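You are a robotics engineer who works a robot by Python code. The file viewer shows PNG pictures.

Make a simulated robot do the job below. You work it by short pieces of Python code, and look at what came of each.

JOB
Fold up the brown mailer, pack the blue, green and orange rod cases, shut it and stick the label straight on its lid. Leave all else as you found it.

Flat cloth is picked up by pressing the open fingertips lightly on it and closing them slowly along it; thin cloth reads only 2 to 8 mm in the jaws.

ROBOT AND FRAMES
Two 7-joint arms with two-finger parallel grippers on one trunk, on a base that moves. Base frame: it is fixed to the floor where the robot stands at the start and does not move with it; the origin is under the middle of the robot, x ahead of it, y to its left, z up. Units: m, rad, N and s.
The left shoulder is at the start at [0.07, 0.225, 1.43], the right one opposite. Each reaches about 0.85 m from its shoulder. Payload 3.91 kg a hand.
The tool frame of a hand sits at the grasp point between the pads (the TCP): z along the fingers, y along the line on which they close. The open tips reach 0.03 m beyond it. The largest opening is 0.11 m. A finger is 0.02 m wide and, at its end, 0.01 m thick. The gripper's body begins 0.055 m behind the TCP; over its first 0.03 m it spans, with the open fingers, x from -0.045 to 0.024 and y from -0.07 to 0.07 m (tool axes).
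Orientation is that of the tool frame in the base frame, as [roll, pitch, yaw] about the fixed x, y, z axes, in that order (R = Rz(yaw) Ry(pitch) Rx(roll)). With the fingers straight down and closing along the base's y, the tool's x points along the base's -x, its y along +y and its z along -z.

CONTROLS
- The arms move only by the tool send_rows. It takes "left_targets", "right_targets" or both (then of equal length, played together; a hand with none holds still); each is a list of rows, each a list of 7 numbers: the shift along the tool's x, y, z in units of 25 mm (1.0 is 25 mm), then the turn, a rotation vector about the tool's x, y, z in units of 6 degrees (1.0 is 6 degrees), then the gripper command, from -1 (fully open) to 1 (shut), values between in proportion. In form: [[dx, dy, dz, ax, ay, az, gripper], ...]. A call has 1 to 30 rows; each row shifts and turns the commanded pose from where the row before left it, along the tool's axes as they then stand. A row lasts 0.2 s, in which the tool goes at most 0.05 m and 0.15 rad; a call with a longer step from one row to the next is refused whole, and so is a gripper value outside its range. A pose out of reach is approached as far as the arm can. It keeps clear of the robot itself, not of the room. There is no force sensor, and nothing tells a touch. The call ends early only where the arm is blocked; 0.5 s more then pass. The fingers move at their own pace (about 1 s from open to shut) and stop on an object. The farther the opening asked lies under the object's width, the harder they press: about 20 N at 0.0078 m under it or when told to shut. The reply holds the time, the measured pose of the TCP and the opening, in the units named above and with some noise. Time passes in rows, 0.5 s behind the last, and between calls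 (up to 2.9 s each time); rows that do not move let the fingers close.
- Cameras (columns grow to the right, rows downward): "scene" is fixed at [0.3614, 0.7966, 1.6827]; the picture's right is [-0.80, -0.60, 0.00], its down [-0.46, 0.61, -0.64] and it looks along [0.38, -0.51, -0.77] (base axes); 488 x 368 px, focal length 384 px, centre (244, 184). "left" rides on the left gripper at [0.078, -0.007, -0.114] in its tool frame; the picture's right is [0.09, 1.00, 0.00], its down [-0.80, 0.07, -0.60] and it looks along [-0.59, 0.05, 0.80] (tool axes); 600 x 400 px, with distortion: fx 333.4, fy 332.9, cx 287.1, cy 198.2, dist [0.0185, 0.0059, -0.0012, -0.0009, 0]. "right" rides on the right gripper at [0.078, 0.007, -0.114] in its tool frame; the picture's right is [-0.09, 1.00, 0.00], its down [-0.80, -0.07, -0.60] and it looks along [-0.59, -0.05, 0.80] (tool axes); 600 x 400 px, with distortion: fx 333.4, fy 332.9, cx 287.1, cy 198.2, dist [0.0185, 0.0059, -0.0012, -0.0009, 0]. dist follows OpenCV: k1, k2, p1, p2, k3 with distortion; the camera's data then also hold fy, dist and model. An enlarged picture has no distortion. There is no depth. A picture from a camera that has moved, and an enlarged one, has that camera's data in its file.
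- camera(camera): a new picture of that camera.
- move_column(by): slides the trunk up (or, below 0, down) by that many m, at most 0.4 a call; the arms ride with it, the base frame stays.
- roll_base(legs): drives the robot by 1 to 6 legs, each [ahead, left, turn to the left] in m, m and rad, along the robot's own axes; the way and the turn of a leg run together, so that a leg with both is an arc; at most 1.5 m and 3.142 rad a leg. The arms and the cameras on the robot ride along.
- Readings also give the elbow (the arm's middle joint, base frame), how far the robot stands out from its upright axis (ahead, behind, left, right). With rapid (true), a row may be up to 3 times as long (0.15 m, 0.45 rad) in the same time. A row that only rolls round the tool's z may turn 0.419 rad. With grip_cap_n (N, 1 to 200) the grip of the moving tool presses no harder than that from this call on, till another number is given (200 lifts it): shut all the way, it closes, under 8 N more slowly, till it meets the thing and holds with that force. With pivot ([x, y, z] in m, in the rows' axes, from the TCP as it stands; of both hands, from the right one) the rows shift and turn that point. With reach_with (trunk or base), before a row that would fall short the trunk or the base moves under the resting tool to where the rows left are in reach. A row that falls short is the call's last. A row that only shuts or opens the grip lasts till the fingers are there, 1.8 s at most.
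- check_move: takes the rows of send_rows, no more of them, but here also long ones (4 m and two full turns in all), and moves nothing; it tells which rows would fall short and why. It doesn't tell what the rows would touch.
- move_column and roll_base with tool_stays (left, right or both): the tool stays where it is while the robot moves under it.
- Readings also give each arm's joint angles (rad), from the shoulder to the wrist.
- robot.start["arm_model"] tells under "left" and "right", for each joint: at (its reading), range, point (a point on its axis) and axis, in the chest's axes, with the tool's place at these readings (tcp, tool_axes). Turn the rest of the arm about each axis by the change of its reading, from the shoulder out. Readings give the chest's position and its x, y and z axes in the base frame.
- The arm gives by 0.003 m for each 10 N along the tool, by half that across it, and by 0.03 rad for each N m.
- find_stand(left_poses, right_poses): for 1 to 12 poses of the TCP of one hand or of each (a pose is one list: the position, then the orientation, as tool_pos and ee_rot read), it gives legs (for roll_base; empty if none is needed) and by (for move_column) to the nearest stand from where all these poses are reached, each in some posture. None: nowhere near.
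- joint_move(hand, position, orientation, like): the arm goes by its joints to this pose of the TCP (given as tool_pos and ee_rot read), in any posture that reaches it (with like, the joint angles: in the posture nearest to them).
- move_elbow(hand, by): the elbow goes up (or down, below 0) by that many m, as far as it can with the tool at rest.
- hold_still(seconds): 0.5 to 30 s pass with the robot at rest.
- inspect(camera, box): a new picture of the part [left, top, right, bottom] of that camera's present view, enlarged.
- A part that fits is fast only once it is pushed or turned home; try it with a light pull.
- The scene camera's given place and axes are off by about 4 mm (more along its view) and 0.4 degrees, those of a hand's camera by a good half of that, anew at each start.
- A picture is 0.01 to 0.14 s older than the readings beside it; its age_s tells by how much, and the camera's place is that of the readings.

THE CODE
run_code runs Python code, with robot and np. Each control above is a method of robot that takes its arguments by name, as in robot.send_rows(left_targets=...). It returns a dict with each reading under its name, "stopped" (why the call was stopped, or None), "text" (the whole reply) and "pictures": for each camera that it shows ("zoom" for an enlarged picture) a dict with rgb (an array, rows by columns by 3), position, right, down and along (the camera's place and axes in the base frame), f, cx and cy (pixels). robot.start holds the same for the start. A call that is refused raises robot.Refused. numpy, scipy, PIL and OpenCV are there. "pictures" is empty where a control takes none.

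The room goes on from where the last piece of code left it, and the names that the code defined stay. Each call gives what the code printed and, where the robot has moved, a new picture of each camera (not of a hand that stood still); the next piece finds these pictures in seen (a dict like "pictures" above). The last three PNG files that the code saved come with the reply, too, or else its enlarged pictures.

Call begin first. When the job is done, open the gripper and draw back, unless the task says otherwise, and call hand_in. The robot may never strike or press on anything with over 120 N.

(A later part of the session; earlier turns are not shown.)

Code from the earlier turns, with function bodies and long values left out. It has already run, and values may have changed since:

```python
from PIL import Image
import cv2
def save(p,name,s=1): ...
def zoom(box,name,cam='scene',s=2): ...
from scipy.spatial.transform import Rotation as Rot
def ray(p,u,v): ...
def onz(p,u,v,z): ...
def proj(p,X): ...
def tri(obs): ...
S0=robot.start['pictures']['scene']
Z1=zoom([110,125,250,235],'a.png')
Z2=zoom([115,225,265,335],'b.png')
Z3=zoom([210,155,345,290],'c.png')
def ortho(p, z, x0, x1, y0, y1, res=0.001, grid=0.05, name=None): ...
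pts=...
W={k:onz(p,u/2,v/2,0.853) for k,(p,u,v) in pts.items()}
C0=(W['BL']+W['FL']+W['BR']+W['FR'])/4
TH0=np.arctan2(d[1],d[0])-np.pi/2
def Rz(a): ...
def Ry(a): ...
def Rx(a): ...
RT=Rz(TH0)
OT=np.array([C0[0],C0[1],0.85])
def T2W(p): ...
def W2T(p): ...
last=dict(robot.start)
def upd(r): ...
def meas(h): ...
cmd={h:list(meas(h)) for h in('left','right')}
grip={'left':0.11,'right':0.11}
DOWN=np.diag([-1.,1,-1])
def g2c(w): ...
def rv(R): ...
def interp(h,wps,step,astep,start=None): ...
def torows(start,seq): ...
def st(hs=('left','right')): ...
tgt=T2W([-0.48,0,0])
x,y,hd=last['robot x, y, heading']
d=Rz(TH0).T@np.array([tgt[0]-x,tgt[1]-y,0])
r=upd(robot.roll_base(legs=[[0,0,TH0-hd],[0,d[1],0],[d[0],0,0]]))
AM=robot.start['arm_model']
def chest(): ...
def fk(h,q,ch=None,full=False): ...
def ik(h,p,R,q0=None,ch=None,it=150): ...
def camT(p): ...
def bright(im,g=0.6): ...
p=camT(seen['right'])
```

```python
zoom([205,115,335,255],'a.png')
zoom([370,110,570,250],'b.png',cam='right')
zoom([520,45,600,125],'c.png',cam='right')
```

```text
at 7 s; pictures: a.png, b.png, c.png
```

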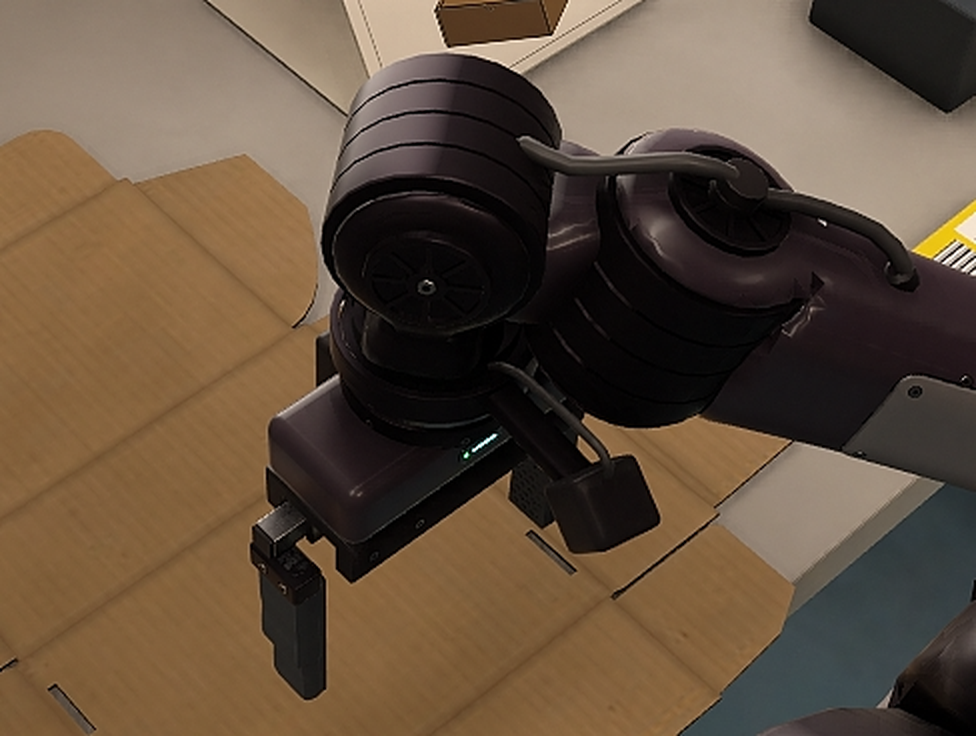

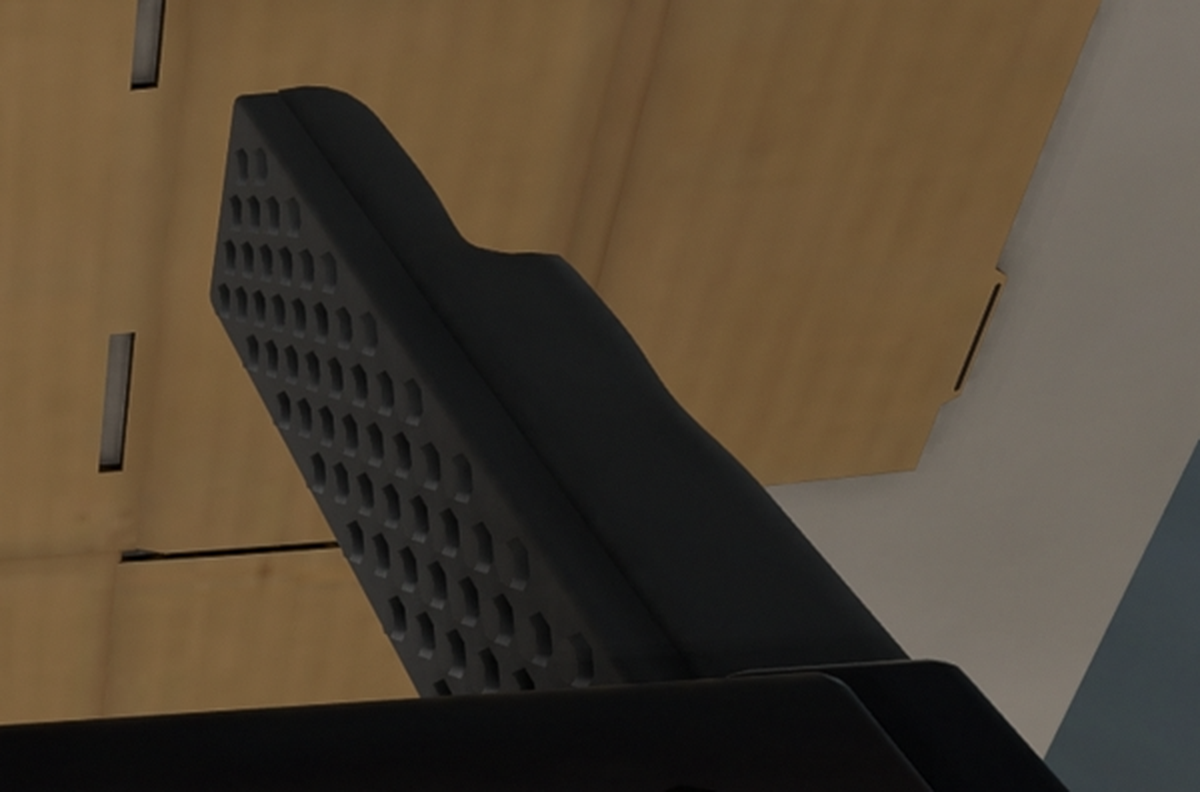

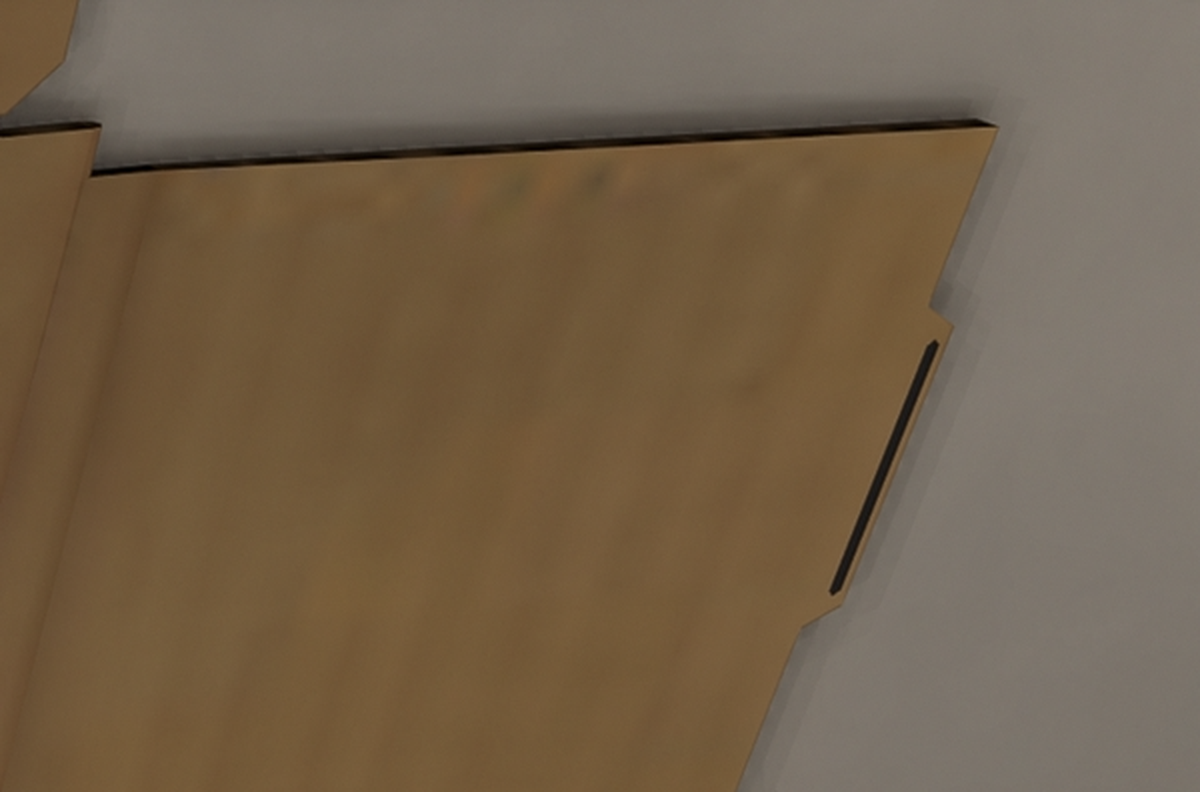

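```python
pz=robot.inspect(camera='right',box=[370,110,570,250])['pictures']['zoom']; pz=camT(pz)
pt,Rt=meas('right')
for (u,v) in [(236,97),(278,92),(320,87),(365,107),(470,245),(555,256),(680,402),(905,657),(620,680)]:
    o,d=ray(pz,u/2,v/2); o=Rt.T@(o-pt); d=Rt.T@d; X=o+d*(0.01-o[0])/d[0]; print((u,v),np.round(X*1000,1))
class Short(Exception): pass
def play(L=None,R=None,quiet=True,allow=False,**kw):
    seqs={h:list(s) for h,s in(('left',L),('right',R)) if s}
    n=max(len(s) for s in seqs.values())
    for s in seqs.values(): s+= [s[-1]]*(n-len(s))
    for i in range(0,n,30):
        a={h+'_targets':torows(cmd[h],s[i:i+30]) for h,s in seqs.items()}
        r=upd(robot.send_rows(**a,**kw))
        for h,s in seqs.items():
            e=s[i:i+30][-1]; cmd[h]=[e[0].copy(),e[1].copy()]; grip[h]=e[2]
        bad=[l for l in r['text'].split('\n') if 'reach' in l or 'block' in l or 'short' in l or 'stopp' in l]
        if r['stopped'] or bad:
            print('!!',r['stopped'],bad)
            for h in seqs: cmd[h]=list(meas(h))
            st(seqs)
            if not allow: raise Short()
            return r
    return r
def go(h,*wps,v=0.025,w=0.12,**kw):
    s=interp(h,wps,v,w)
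    return play(**{('L' if h=='left' else 'R'):s},**kw)
def go2(wl,wr,v=0.025,w=0.12,**kw):
    # synchronous waypoints
    L=[];R=[];sl=cmd['left'];sr=cmd['right'];gl=grip['left'];gr=grip['right']
    for a,b in zip(wl,wr):
        def norm(x,s,g): return (s[0] if x[0] is None else np.asarray(x[0],float), s[1] if len(x)<2 or x[1] is None else x[1], g if len(x)<3 or x[2] is None else x[2])
        a=norm(a,sl,gl);b=norm(b,sr,gr)
        ra=rv(sl[1].T@a[1]);rb=rv(sr[1].T@b[1])
        n=max(1,int(np.ceil(max(np.linalg.norm(a[0]-sl[0])/v,np.linalg.norm(b[0]-sr[0])/v,np.linalg.norm(ra)/w,np.linalg.norm(rb)/w)-1e-6)))
        for i in range(1,n+1):
            L.append((sl[0]+(a[0]-sl[0])*i/n,sl[1]@Rot.from_rotvec(ra*i/n).as_matrix(),a[2]))
            R.append((sr[0]+(b[0]-sr[0])*i/n,sr[1]@Rot.from_rotvec(rb*i/n).as_matrix(),b[2]))
        sl=a[:2];sr=b[:2];gl=a[2];gr=b[2]
    return play(L,R,**kw)
def chk(h,*wps,v=0.1,w=0.4):
    s=interp(h,wps,v,w); r=robot.check_move(**{h+'_targets':torows(cmd[h],s)}); print(h,len(s),r['text'])
def mm(*a): return np.array(a,float)/1000
go('right',(mm(0,0,60),DOWN,0.0)); st(['right'])
for z in [42,40,38,36,34,32,30]:
    go('right',(mm(0,0,z),),v=0.01); p=meas('right')[0]; print(z,np.round(p*1000,1))
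    if p[2]*1000-z>2.0: break
go('right',(mm(0,0,60),)); st(['right'])
```

```text
(236, 97) [10.  51.5 23.2]
(278, 92) [10.  54.8 23.5]
(320, 87) [10.  58.2 23.8]
(365, 107) [10.  60.3 19.7]
(470, 245) [10.  60.1 -2. ]
(555, 256) [10.  64.8 -4.2]
(680, 402) [ 10.   64.9 -21.8]
(905, 657) [ 10.   65.3 -44.5]
(620, 680) [ 10.   51.5 -44.8]
!! None ["right hand out of reach, approached as far as the arm can: row 8 (row 8: the arm would meet the robot's body; short by 0.023 m and 0.0 rad)"]
right p [-12.6   2.3  78.5] err [0. 0. 0.] rot err [0. 0. 0.] open 0.0 q [ 0.23 -0.13 -0.54  1.29 -0.02 -1.56  0.57]
Traceback (most recent call last):
  File "code11", line 42, in <module>
    go('right',(mm(0,0,60),DOWN,0.0)); st(['right'])
    ~~^^^^^^^^^^^^^^^^^^^^^^^^^^^^^^^
  File "code11", line 25, in go
    return play(**{('L' if h=='left' else 'R'):s},**kw)
  File "code11", line 20, in play
    if not allow: raise Short()
                  ^^^^^^^^^^^^^
Short
at 9 s; pictures: scene, right, 022_zoom.png
```

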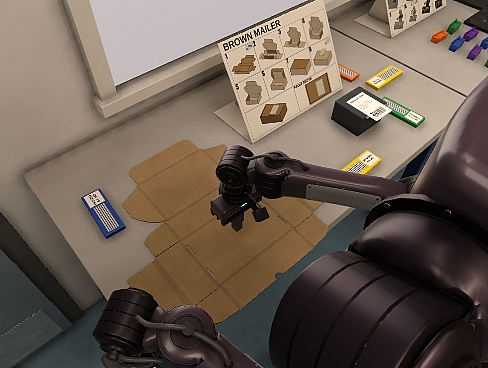

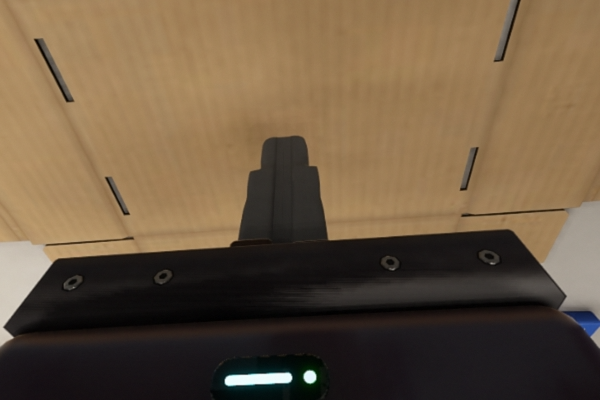

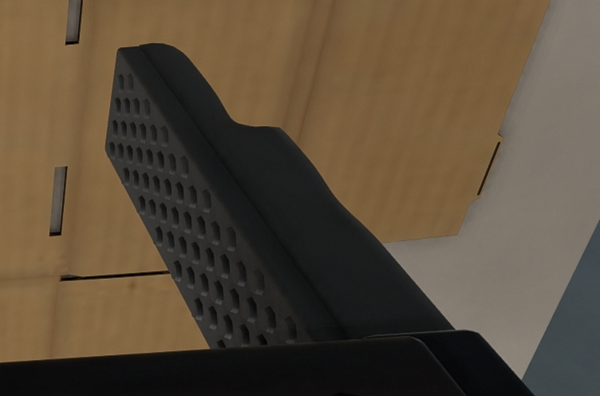

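```python
r=upd(robot.move_column(by=-0.08,tool_stays='right')) if False else None
for h in('left','right'):
    r=upd(robot.move_elbow(hand=h,by=0.07)); print([l for l in r['text'].split('\n') if 'elbow' in l])
st()
go('left',(mm(-80,260,200),DOWN)); go('right',(mm(0,0,200),DOWN))
r=upd(robot.move_column(by=-0.08)); 
def sync():
    for h in cmd: cmd[h]=list(meas(h))
sync(); st()
go('right',(mm(0,0,60),DOWN,0.0)); st(['right'])
for z in [42,40,38,36,34,32,30]:
    go('right',(mm(0,0,z),),v=0.01); p=meas('right')[0]; print(z,np.round(p*1000,1))
    if p[2]*1000-z>2.0: break
go('right',(mm(0,0,60),)); st(['right'])
```

```text
['left_elbow: [0.2465, 0.7734, 1.1559]', 'right_elbow: [0.3332, 0.275, 1.1472]']
['left_elbow: [0.249, 0.7739, 1.1584]', 'right_elbow: [0.443, 0.2095, 1.209]']
left p [-181.2  319.6  159. ] err [-0.1 -0.5  0.9] rot err [-0.  -0.1 -0. ] open 0.11 q [-0.45  0.22  0.06  2.17  0.98 -1.84 -0.92]
right p [-12.3   1.2  79.9] err [ 0.4 -1.2  1.4] rot err [ 0.2  0.1 -0.2] open 0.0 q [ 0.7   0.03 -0.93  0.99 -1.37 -1.    2.12]
!! None ["left hand out of reach, approached as far as the arm can: row 1 (row 1: the arm would meet the robot's body; short by 0.022 m and 0.0 rad)"]
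left p [-179.2  320.3  158.9] err [0. 0. 0.] rot err [0. 0. 0.] open 0.11 q [-0.44  0.22  0.05  2.17  0.98 -1.84 -0.91]
Traceback (most recent call last):
  File "code12", line 5, in <module>
    go('left',(mm(-80,260,200),DOWN)); go('right',(mm(0,0,200),DOWN))
    ~~^^^^^^^^^^^^^^^^^^^^^^^^^^^^^^^
  File "code11", line 25, in go
    return play(**{('L' if h=='left' else 'R'):s},**kw)
  File "code11", line 20, in play
    if not allow: raise Short()
                  ^^^^^^^^^^^^^
Short
at 13 s; pictures: scene
```

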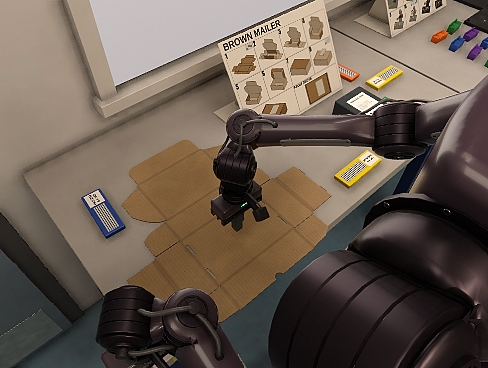

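```python
def sync():
    for h in cmd: cmd[h]=list(meas(h))
sync()
chk('left',(mm(-100,280,120),DOWN),v=0.03)
go('left',(mm(-100,280,120),DOWN)); 
go('right',(mm(0,0,60),DOWN,0.0)); st()
for z in [42,40,38,36,34,32,30]:
    go('right',(mm(0,0,z),),v=0.01); p=meas('right')[0]; print(z,np.round(p*1000,1))
    if p[2]*1000-z>2.5: break
go('right',(mm(0,0,60),)); st(['right'])
```

```text
left 4 left hand would fall short: row 1, 2, 3, 4 (row 1: the arm would meet the robot's body; short by 0.011 m and 0.0 rad; another posture of the arm reaches the last pose; with reach_with the robot looks for a place from which the rows are in reach)
!! None ["left hand out of reach, approached as far as the arm can: row 1 (row 1: the arm would meet the robot's body; short by 0.01 m and 0.0 rad)"]
left p [-167.7  313.9  155.7] err [0. 0. 0.] rot err [0. 0. 0.] open 0.11 q [-0.4   0.22  0.03  2.13  0.97 -1.83 -0.89]
Traceback (most recent call last):
  File "code13", line 5, in <module>
    go('left',(mm(-100,280,120),DOWN));
    ~~^^^^^^^^^^^^^^^^^^^^^^^^^^^^^^^^
  File "code11", line 25, in go
    return play(**{('L' if h=='left' else 'R'):s},**kw)
  File "code11", line 20, in play
    if not allow: raise Short()
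                  ^^^^^^^^^^^^^
Short
at 14 s; pictures: scene, left
```

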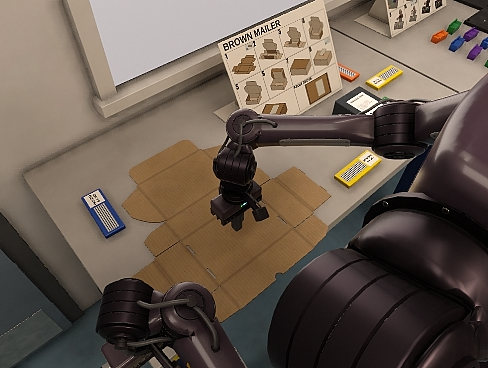

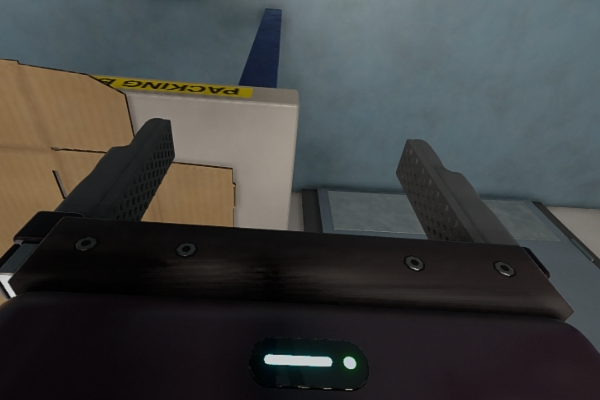

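```python
def O(yaw=0,tilt=0,roll=0):
    # fingers lean by tilt from straight down toward heading yaw; roll about the fingers
    return Rz(np.radians(yaw))@Ry(-np.radians(tilt))@DOWN@Rz(np.radians(roll))
sync()
chk('left',(mm(-130,314,160),O(0,15)),(mm(-50,280,150),O(0,15)),v=0.03,w=0.1)
go('left',(mm(-130,314,160),O(0,15)),(mm(-50,280,150),O(0,15)))
go('right',(mm(0,0,60),DOWN,0.0)); st()
for z in [42,40,38,36,34,32,30]:
    go('right',(mm(0,0,z),),v=0.01); p=meas('right')[0]; print(z,np.round(p*1000,1))
    if p[2]*1000-z>2.5: break
go('right',(mm(0,0,60),)); st(['right'])
```

```text
left 6 every row is in reach
left p [-49.6 279.3 147.5] err [ 0.4 -0.7 -2.5] rot err [ 0.   0.3 -0. ] open 0.11 q [-0.12 -0.05  0.04  1.93  0.99 -1.53 -1.04]
right p [ 0.4  1.5 59.5] err [ 0.4  1.5 -0.5] rot err [-0.   0.2  0.4] open 0.0 q [ 0.72  0.01 -0.96  0.89 -1.25 -0.96  1.99]
42 [-0.4 -0.7 43.3]
40 [-0.5 -0.7 43.2]
right p [ 0.2  0.1 59. ] err [ 0.2  0.1 -1. ] rot err [-0.   0.2  0.4] open 0.0 q [ 0.73  0.02 -0.98  0.89 -1.25 -0.94  2.  ]
at 18 s; pictures: scene, right, left
```

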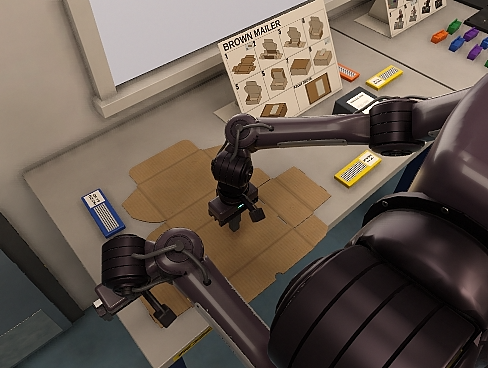

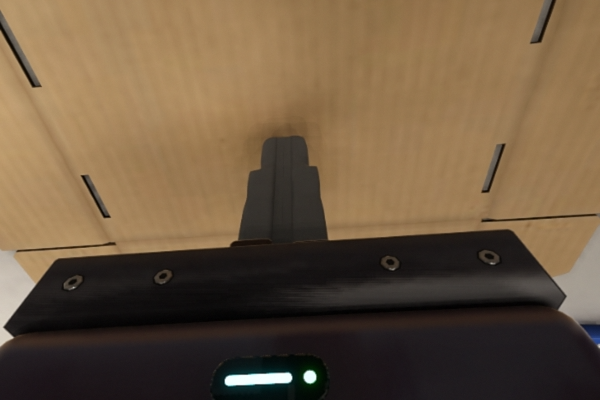

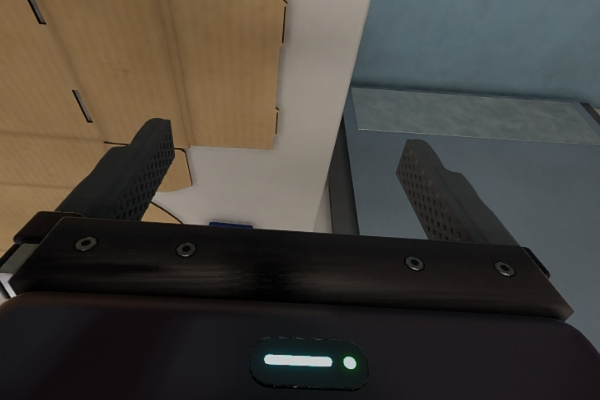

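```python
def cam(h): return camT(robot.camera(camera=h)['pictures'][h])
A1=cam('right')
go('right',(mm(-40,-10,170),DOWN)); upd(robot.hold_still(seconds=0.5)); A2=cam('right')
def dark_blobs(p,name):
    save(p,name,2)
dark_blobs(A1,'a.png'); dark_blobs(A2,'b.png')
```

```text
at 20 s; pictures: scene, right, a.png, b.png
```

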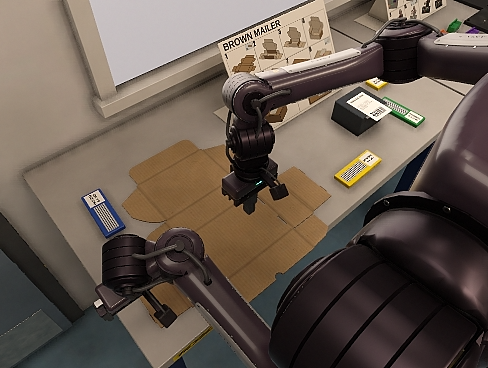

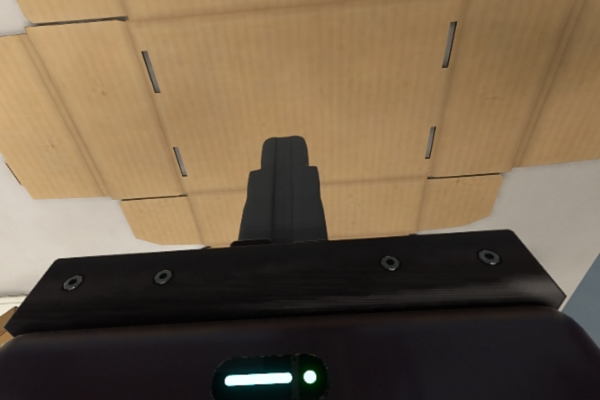

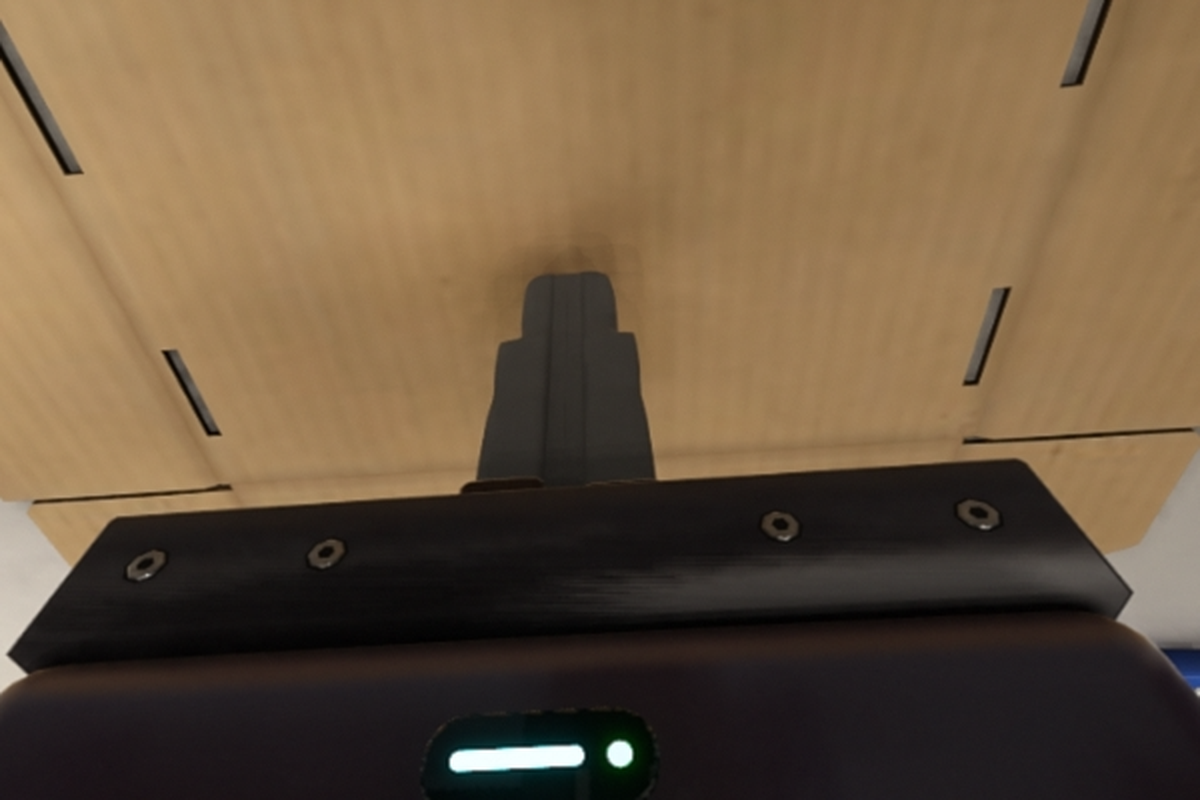

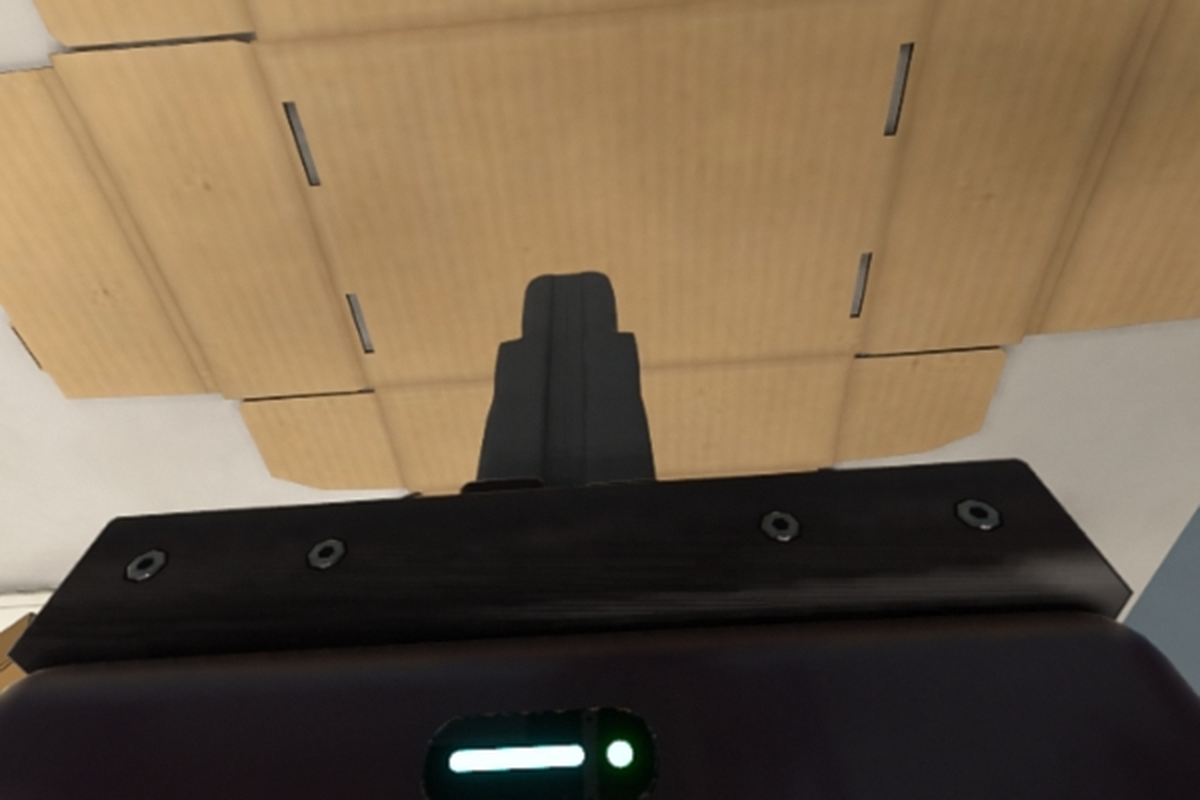

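```python
for a,b in [((83,173),(320,185)),((176,350),(356,294)),((221,435),(374,352)),((1060,86),(884,135)),((993,288),(862,254)),((962,385),(850,317)),((231,489),(374,392)),((962,444),(855,357))]:
    X,e=tri([(A1,a[0]/2,a[1]/2),(A2,b[0]/2,b[1]/2)]); print(np.round(X*1000,1),np.round(e[0]*1000,1), np.round(onz(A1,a[0]/2,a[1]/2,0.012)*1000,1),np.round(onz(A2,b[0]/2,b[1]/2,0.012)*1000,1))
st()
```

```text
[ -34.6 -114.1   14.2] 0.4 [ -34.4 -115.6   12. ] [ -33.4 -115.1   12. ]
[  14.5 -113.3   15.4] 0.5 [  15.9 -115.8   12. ] [  16.6 -114.6   12. ]
[  46.6 -114.1   13.9] 0.4 [  47.6 -115.6   12. ] [  48.1 -114.8   12. ]
[-35.6 109.2  15.4] 0.6 [-35.3 111.2  12. ] [-33.9 110.9  12. ]
[ 15.6 111.5  11.7] 0.8 [ 14.6 111.3  12. ] [ 16.2 111.2  12. ]
[ 47.6 111.6  11.5] 0.6 [ 46.6 111.5  12. ] [ 47.9 111.2  12. ]
[  71.  -121.2   12.3] 0.5 [  70.8 -121.5   12. ] [  71.7 -121.2   12. ]
[ 70.4 117.3  12.1] 0.3 [ 70.2 117.5  12. ] [ 70.7 117.2  12. ]
left p [-51.1 277.8 149.8] err [-1.1 -2.2 -0.2] rot err [ 0.   0.3 -0. ] open 0.11 q [-0.12 -0.06  0.04  1.93  0.99 -1.52 -1.04]
right p [-41.3  -8.  169.5] err [-1.3  2.  -0.5] rot err [-0.1 -0.2  0.2] open 0.0 q [ 1.16  0.21 -1.52  1.43 -1.47 -0.4   2.75]
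at 20 s; pictures: none, as the robot has not moved
```

```python
def reframe(du,dv,dz,dth=0):
    global OT,RT
    Wc={h:(T2W(cmd[h][0]),RT@cmd[h][1]) for h in cmd}
    OT=T2W([du,dv,dz]); RT=RT@Rz(dth)
    for h in cmd: cmd[h]=[W2T(Wc[h][0]),RT.T@Wc[h][1]]
reframe(-0.009,-0.002,0.011)
go('right',(mm(-40,-130,200),O(0,-10)));upd(robot.hold_still(seconds=0.5)); A3=cam('right')
go('left',(mm(-40,150,200),O(0,-10)),allow=True);upd(robot.hold_still(seconds=0.5)); A4=cam('left')
ortho(A3,0.002,-0.17,0.17,-0.3,0.14,res=0.0004,grid=0.02,name='a.png');
A4['rgb']=bright(A4['rgb'],0.7)
ortho(A4,0.002,-0.17,0.17,-0.1,0.35,res=0.0004,grid=0.02,name='b.png'); st()
```

```text
!! None ["left hand out of reach, approached as far as the arm can: row 2 (row 2: the arm would meet the robot's body; short by 0.015 m and 0.052 rad)"]
left p [-40.  251.8 150.3] err [0. 0. 0.] rot err [0. 0. 0.] open 0.11 q [-0.07  0.2  -0.22  1.92  1.06 -1.73 -0.8 ]
left p [-40.2 251.9 149.9] err [-0.2  0.2 -0.4] rot err [ 0.   0.1 -0. ] open 0.11 q [-0.07  0.2  -0.21  1.92  1.06 -1.73 -0.8 ]
right p [ -40.1 -129.   200.4] err [-0.1  1.   0.4] rot err [-0.2 -0.3  0.2] open 0.0 q [ 1.49  0.53 -1.82  1.67 -1.36  0.05  2.7 ]
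at 25 s; pictures: scene, right, left, a.png, b.png
```

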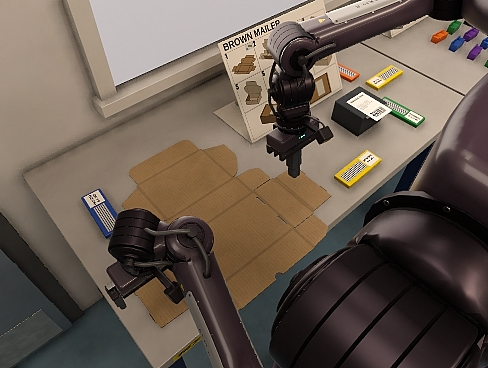

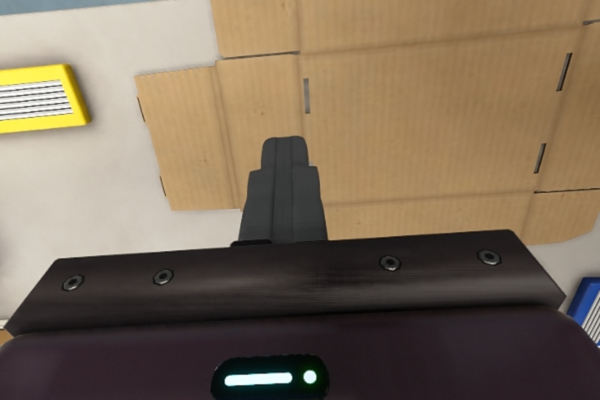

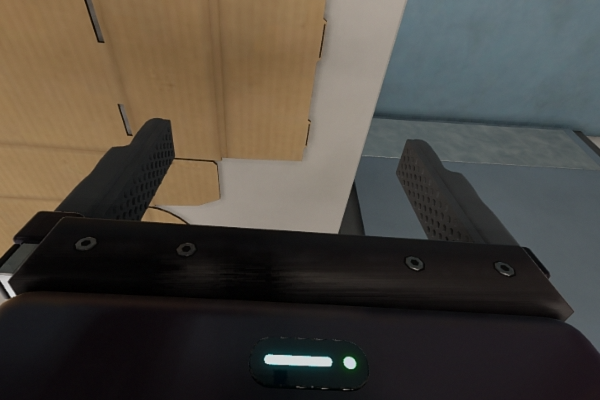

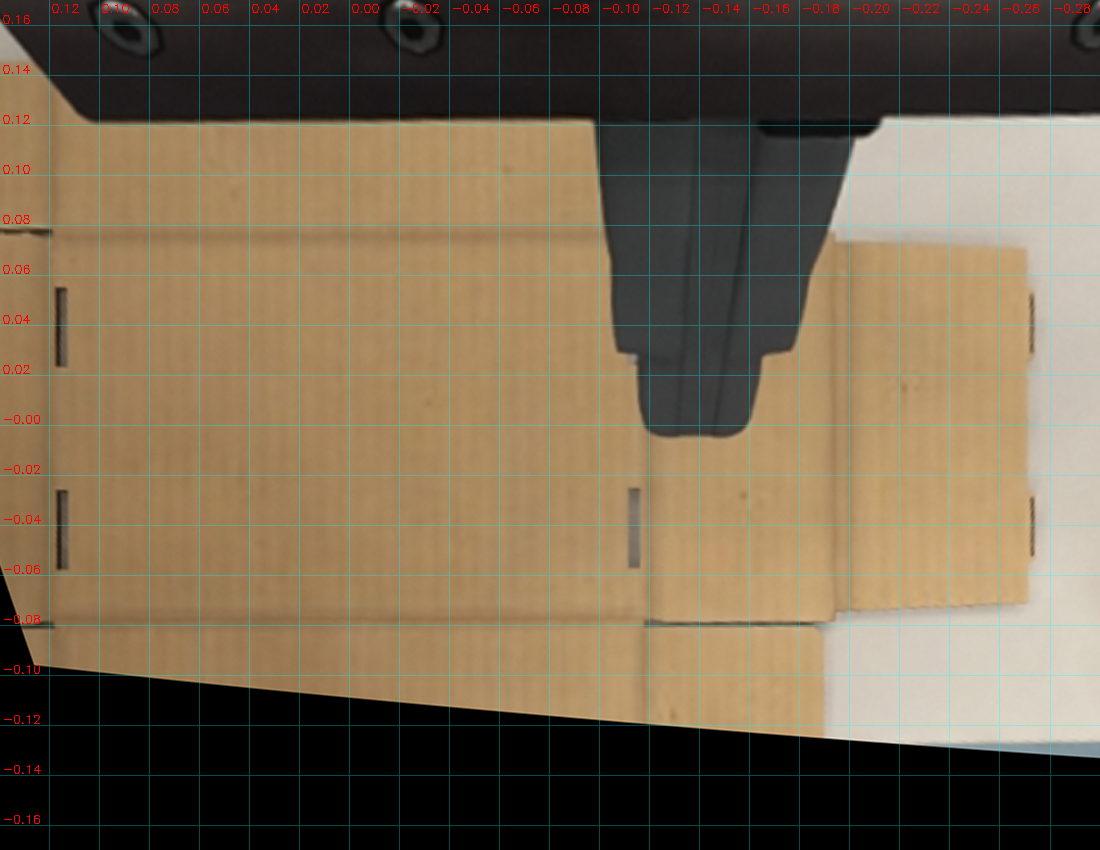

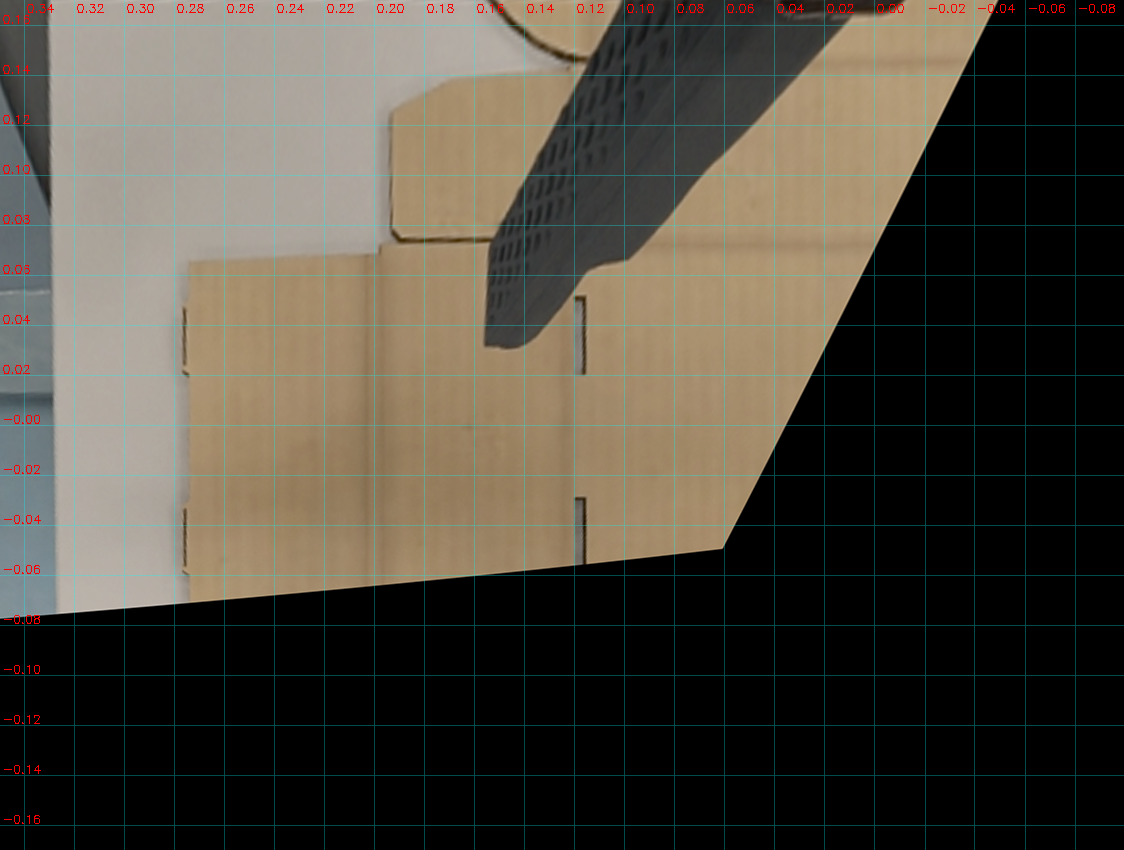

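```python
from scipy.optimize import least_squares
HU,HV=76.5,120.5
def mir(P): return [(u,-v) for u,v in P]
PAN={}
def addp(n,par,h0,ax,poly): PAN[n]=(par,np.array([*h0,0.])/1000,np.array([*ax,0.]),np.array([(*p,0) for p in poly],float)/1000)
addp('base',None,(0,0),(1,0),[(HU,HV),(HU,-HV),(-HU,-HV),(-HU,HV)])
addp('F','base',(-HU,0),(0,1),[(-HU,118.5),(-150.5,118.5),(-150.5,10),(-140,0),(-150.5,-10),(-150.5,-118.5),(-HU,-118.5)])
addp('B','base',(HU,0),(0,-1),[(HU,118.5),(151.5,118.5),(151.5,-118.5),(HU,-118.5)])
addp('lid','B',(151.5,0),(0,-1),[(151.5,110.7),(303,110.7),(303,-110.7),(151.5,-110.7)])
addp('T','lid',(303,0),(0,-1),[(303,107.5),(352,105),(366,99),(371.5,87),(371.5,-87),(366,-99),(352,-105),(303,-107.5)])
for s,n in((1,'L'),(-1,'R')):
    m=(lambda P:P) if s==1 else mir
    addp('S'+n,'base',(0,s*HV),(s,0),m([(78,HV),(78,194.5),(-78,194.5),(-78,HV)]))
    addp('M'+n,'S'+n,(0,s*194.5),(s,0),m([(74.5,194.5),(74.3,201),(-74.3,201),(-74.5,194.5)]))
    addp('I'+n,'M'+n,(0,s*201),(s,0),m([(74.3,201),(71.3,271.7),(55,271.7),(54,275),(28,275),(27,271.7),(-27,271.7),(-28,275),(-54,275),(-55,271.7),(-71.3,271.7),(-74.3,201)]))
    addp('EF'+n,'F',(0,s*118.5),(s,0),m([(-80,118.5),(-80,186),(-83.5,190),(-131.5,190.3),(-145,166),(-148.5,118.5)]))
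    addp('EB'+n,'B',(0,s*118.5),(s,0),m([(80,118.5),(80,186),(83.5,190),(131.5,190.3),(145,166),(148.5,118.5)]))
    addp('W'+n,'lid',(0,s*110.7),(s,0),m([(154,110.7),(155.5,122),(160,134),(170,148),(190,163),(218.5,175),(273,175),(298,110.7)]))
SLOTS=[np.array([(a*25,b*112,0),(a*56.5,b*112,0),(a*56.5,b*116.7,0),(a*25,b*116.7,0)])/1000 for a in(1,-1) for b in(1,-1)]
BOX=dict(x=0.,y=0.,z=0.002,yaw=0.,pitch=0.,roll=0.); BOX.update({k:0. for k in PAN if k!='base'})
def frames(B=None):
    B=B or BOX; F={}
    for n,(par,h,ax,poly) in PAN.items():
        if par is None: F[n]=(Rz(np.radians(B['yaw']))@Ry(np.radians(B['pitch']))@Rx(np.radians(B['roll'])),np.array([B['x'],B['y'],B['z']]))
        else:
            R,t=F[par]; Ri=cv2.Rodrigues(ax*np.radians(B[n]))[0]; F[n]=(R@Ri,t+R@(h-Ri@h))
    return F
def bp(n,u,v,w=0,B=None):
    R,t=frames(B)[n]; return R@mm(u,v,w)+t
def polys(B=None):
    F=frames(B); out={n:PAN[n][3]@F[n][0].T+F[n][1] for n in PAN}
    for i,s in enumerate(SLOTS): out['slot%d'%i]=s@F['base'][0].T+F['base'][1]
    return out
def drawpoly(im,p,P,s,col,closed=True):
    Q=np.vstack([P,P[:1]]) if closed else P
    D=np.vstack([np.linspace(Q[i],Q[i+1],12) for i in range(len(Q)-1)])
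    c=(D-p['position'])@p['along']; uv=proj(p,D)*s
    ok=(c>0.02)&(np.linalg.norm(D-p['position'],axis=1)<2.2*c)
    for i in range(len(D)-1):
        if ok[i] and ok[i+1]: cv2.line(im,tuple((uv[i]*16-8).astype(int).tolist()),tuple((uv[i+1]*16-8).astype(int).tolist()),col,1,cv2.LINE_AA,4)
def overlay(p,name,B=None,s=2,g=1.0,only=None,extra=None):
    im=cv2.resize(bright(p['rgb'],g),None,fx=s,fy=s,interpolation=cv2.INTER_CUBIC); im0=im.copy()
    for n,P in polys(B).items():
        if only is None or n in only: drawpoly(im,p,P,s,(0,255,255))
    for P in extra or []: drawpoly(im,p,np.array(P),s,(255,0,255))
    Image.fromarray(cv2.addWeighted(im,0.6,im0,0.4,0)).save(name)
mod={'BL':(79,119),'FL':(-79,119),'BR':(79,-119),'FR':(-79,-119),'sideL_top_b':(78,194.5),'sideL_top_f':(-78,194.5),'sideR_top_b':(78,-194.5),'sideR_top_f':(-78,-194.5),
'innerL_b':(71.3,271.7),'innerL_f':(-71.3,271.7),'innerR_b':(71.3,-271.7),'innerR_f':(-71.3,-271.7),'frontL':(-150.5,118.5),'frontR':(-150.5,-118.5),'lidL1':(303,110.7),'lidR1':(303,-110.7),'wingL_a':(273,175),'wingR_a':(273,-175),'backTopL':(151.5,118.5),'backTopR':(151.5,-118.5)}
SC=np.zeros(6)
def fixscene(q,x):
    q=dict(q); R=Rot.from_rotvec(x[3:]).as_matrix(); q['position']=q['position']+x[:3]
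    for k in('right','down','along'): q[k]=R@q[k]
    return q
def res(x):
    e=[]
    for k,(a,b) in mod.items():
        p,u,v=pts[k]; q=fixscene(camT(p),x); e+=list((proj(q,mm(a,b,2))[0]-[u/2,v/2])/1.5)
    return np.r_[e,x[:3]/0.006,x[3:]/0.007]
o=least_squares(res,SC); SC=o.x; print(SC, np.round(o.fun*1.5,1))
def scn(box=None):
    if box is None: return fixscene(camT(robot.camera(camera='scene')['pictures']['scene']),SC)
    return fixscene(camT(robot.inspect(camera='scene',box=box)['pictures']['zoom']),SC)
overlay(fixscene(camT(Z2),SC),'a.png'); overlay(fixscene(camT(Z1),SC),'b.png'); overlay(A3,'c.png')
```

```text
[-0.0041 -0.0041  0.0004 -0.0019  0.0001 -0.0009] [-1.2  0.3 -0.2 -0.  -0.1  0.6 -0.2  0.5  1.  -0.9  0.5 -0.4  0.9  0.9 -0.1 -0.4  1.1 -0.7  0.4 -0.2 -0.3  0.4  0.4 -0.5 -0.3  0.9  0.5 -0.1 -0.6 -0.1  0.1
 -0.2 -1.  -0.1 -0.  -0.1 -0.8  0.9  0.1 -0.5 -1.  -1.   0.1 -0.4  0.  -0.2]
at 25 s; pictures: a.png, b.png, c.png
```

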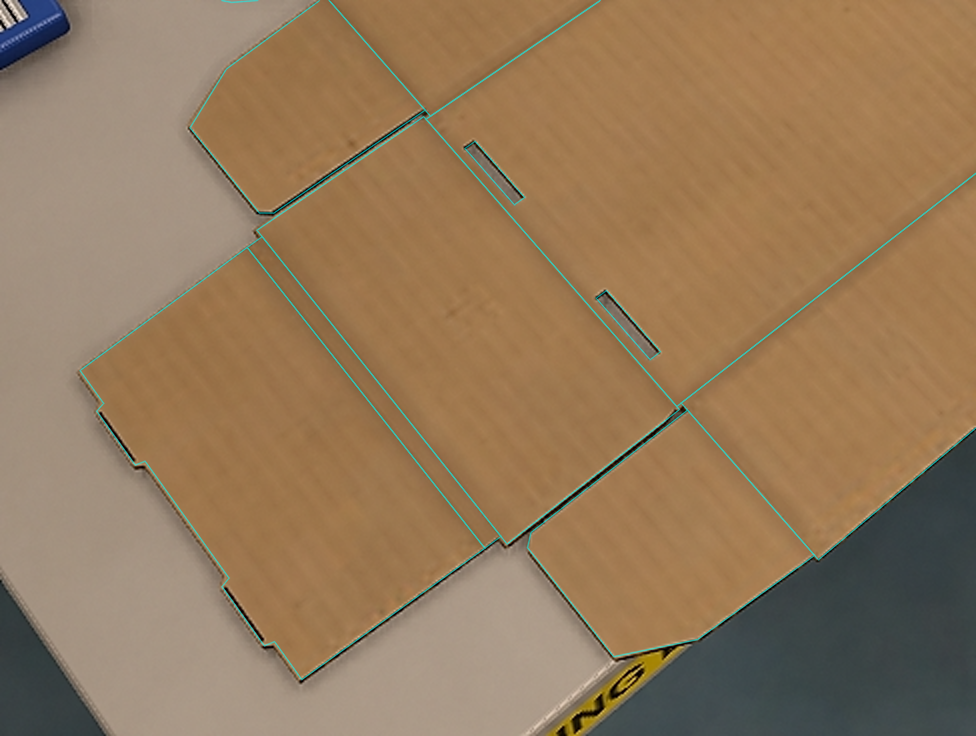

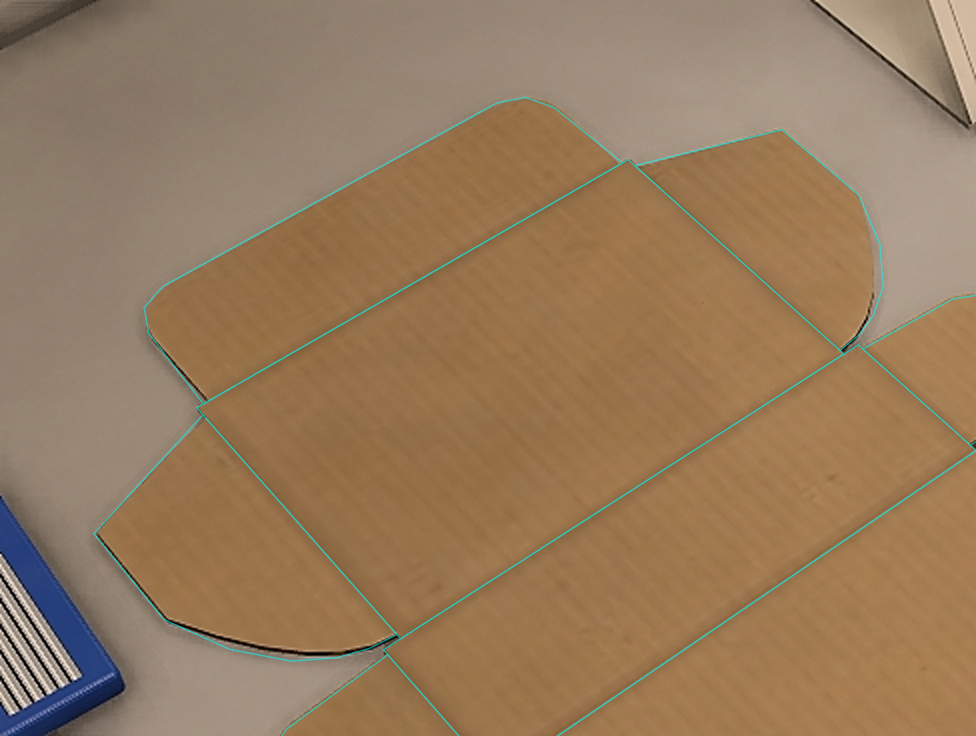

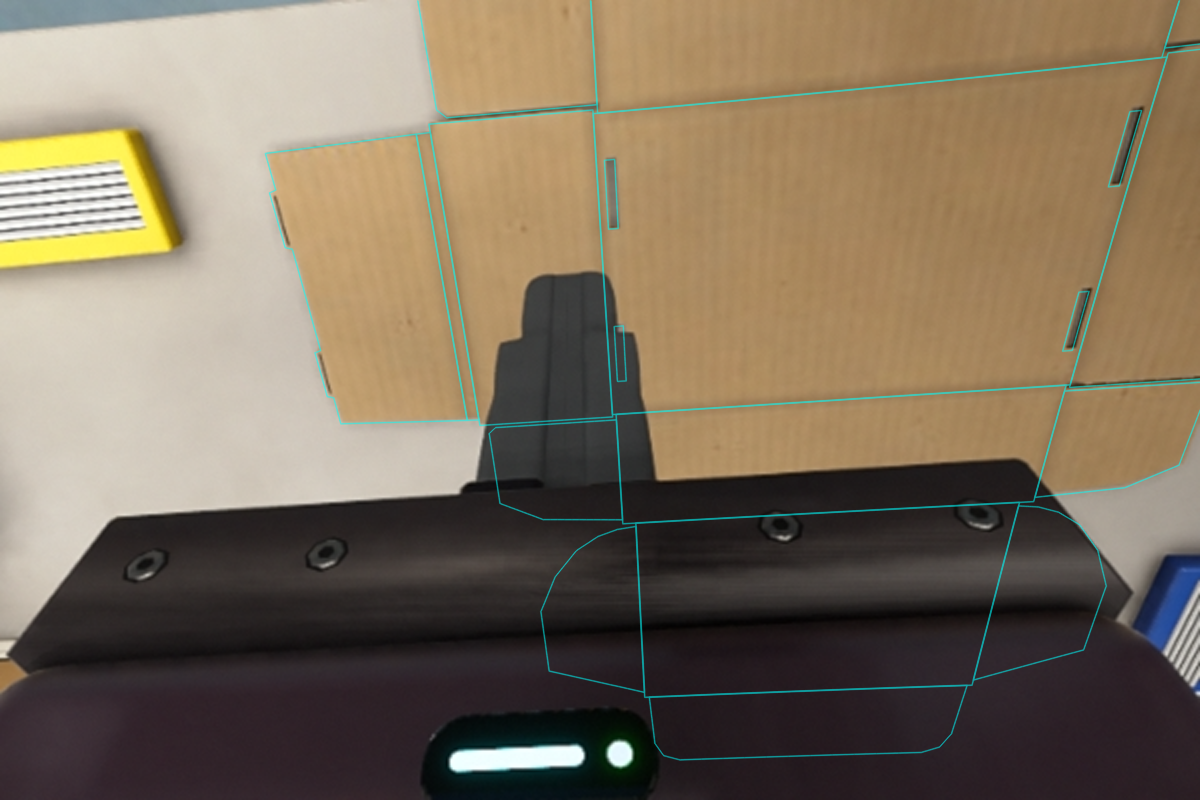

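```python
for s,n in((1,'L'),(-1,'R')):
    m=(lambda P:P) if s==1 else mir
    addp('W'+n,'lid',(0,s*110.7),(s,0),m([(154,110.7),(156,122),(162,134),(173,147),(192,161),(218.5,175),(273,175),(298,110.7)]))
TIP=0.031
def boxpts(x0,x1,y0,y1,z0,z1,d=6):
    ax=[np.linspace(a,b,max(2,int(abs(b-a)/d)+1)) for a,b in((x0,x1),(y0,y1),(z0,z1))]
    G=np.stack(np.meshgrid(*ax,indexing='ij'),-1); m=np.ones(G.shape[:3],bool); m[1:-1,1:-1,1:-1]=False
    return G[m]/1000
def sph(c,r,n=160):
    i=np.arange(n)+.5; ph=np.arccos(1-2*i/n); th=np.pi*(1+5**.5)*i
    return np.array(c)+r*np.stack([np.cos(th)*np.sin(ph),np.sin(th)*np.sin(ph),np.cos(ph)],1)
_gc={}
def gparts(h,w):
    k=(h,round(w,4))
    if k not in _gc:
        a=w*500; P={}
        for s,n in((1,'f+'),(-1,'f-')):
            P[n]=np.vstack([boxpts(-10,10,s*a,s*(a+10),3,31,3),boxpts(-10,10,s*a,s*(a+15),-45,3,4),boxpts(-14,14,s*(a-2),s*(a+17),-55,-45,5)])
        P['body']=np.vstack([boxpts(-45,24,-70,70,-85,-55),boxpts(-45,35,-65,65,-115,-85,8),boxpts(-42,42,-42,42,-150,-115,10),sph(mm(0,0,-190),0.062)])
        cy=-7 if h=='left' else 7
        Rc=Ry(np.arctan2(-0.59,0.8))
        P['cam']=np.vstack([boxpts(-22,22,-22,22,-28,3)@Rc.T+mm(78,cy,-114),boxpts(40,80,-12,12,-140,-122,8)])
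        _gc[k]=P
    return _gc[k]
def gworld(h,p,R,w): return {k:v@R.T+p for k,v in gparts(h,w).items()}
from matplotlib.path import Path as MPath
def dpoly(X,poly):
    # X in the panel's flat frame
    A=poly[:,:2];Bq=np.roll(A,-1,0); D=Bq-A; Q=X[:,None,:2]-A[None]
    t=np.clip((Q*D).sum(2)/(D*D).sum(1),0,1); e=np.linalg.norm(Q-t[...,None]*D,axis=2).min(1)
    e[MPath(A).contains_points(X[:,:2])]=0
    return np.hypot(e,X[:,2])
from scipy.spatial import cKDTree
EDGE=-0.127
def clear(h,p,R,w,B=None,other=None,thr=0.012):
    G=gworld(h,p,R,w); F=frames(B); out={}
    for k,X in G.items():
        m=(X[:,0]>EDGE)&(X[:,1]<0.335)
        if m.any() and X[m,2].min()<thr: out[k+'/table']=X[m,2].min()
        for n in PAN:
            Y=(X-F[n][1])@F[n][0]; s=np.abs(Y[:,2])<thr
            if s.any():
                d=dpoly(Y[s],PAN[n][3]).min()
                if d<thr: out[k+'/'+n]=d
    if other is not None:
        Xo=np.vstack(list(gworld('left' if h=='right' else 'right',*other).values())); t=cKDTree(Xo)
        for k,X in G.items():
            d=t.query(X,distance_upper_bound=0.04)[0].min()
            if d<0.03: out[k+'/hand']=d
    return {k:round(float(v)*1000,1) for k,v in out.items()}
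def at(pt,R,loc=(0,0,31)): return np.asarray(pt)-R@mm(*loc)
RH=O(-90,20); pH=at(mm(10,70,2),RH,(10,0,31))
RP=O(0,45)
def fpath(a,v=-50,r=60,R=RP):
    a_=np.radians(a)
    if a<45: e=mm(-HU-74*np.cos(a_)+9.9,v,74*np.sin(a_)-9.9)
    else: e=mm(-HU-r*np.cos(a_)-1.5*np.sin(a_),v,r*np.sin(a_)+1.5-1.5*np.cos(a_))
    return at(e,R,(-10,0,31))
for a in(0,20,45,70,90,120,135):
    B=dict(BOX,F=a); print(a,clear('right',fpath(a),RP,0,B,(pH,RH,0)),clear('left',pH,RH,0,B))
chk('left',(pH+mm(0,40,80),RH,0),(pH,))
chk('right',(fpath(0)+mm(-30,0,100),RP),(fpath(0)+mm(-25,0,-5),),*[(fpath(a),) for a in(0,45,90,130)])
```

```text
Traceback (most recent call last):
  File "code19", line 26, in <module>
    from matplotlib.path import Path as MPath
ModuleNotFoundError: No module named 'matplotlib'
at 25 s; pictures: none, as the robot has not moved
```

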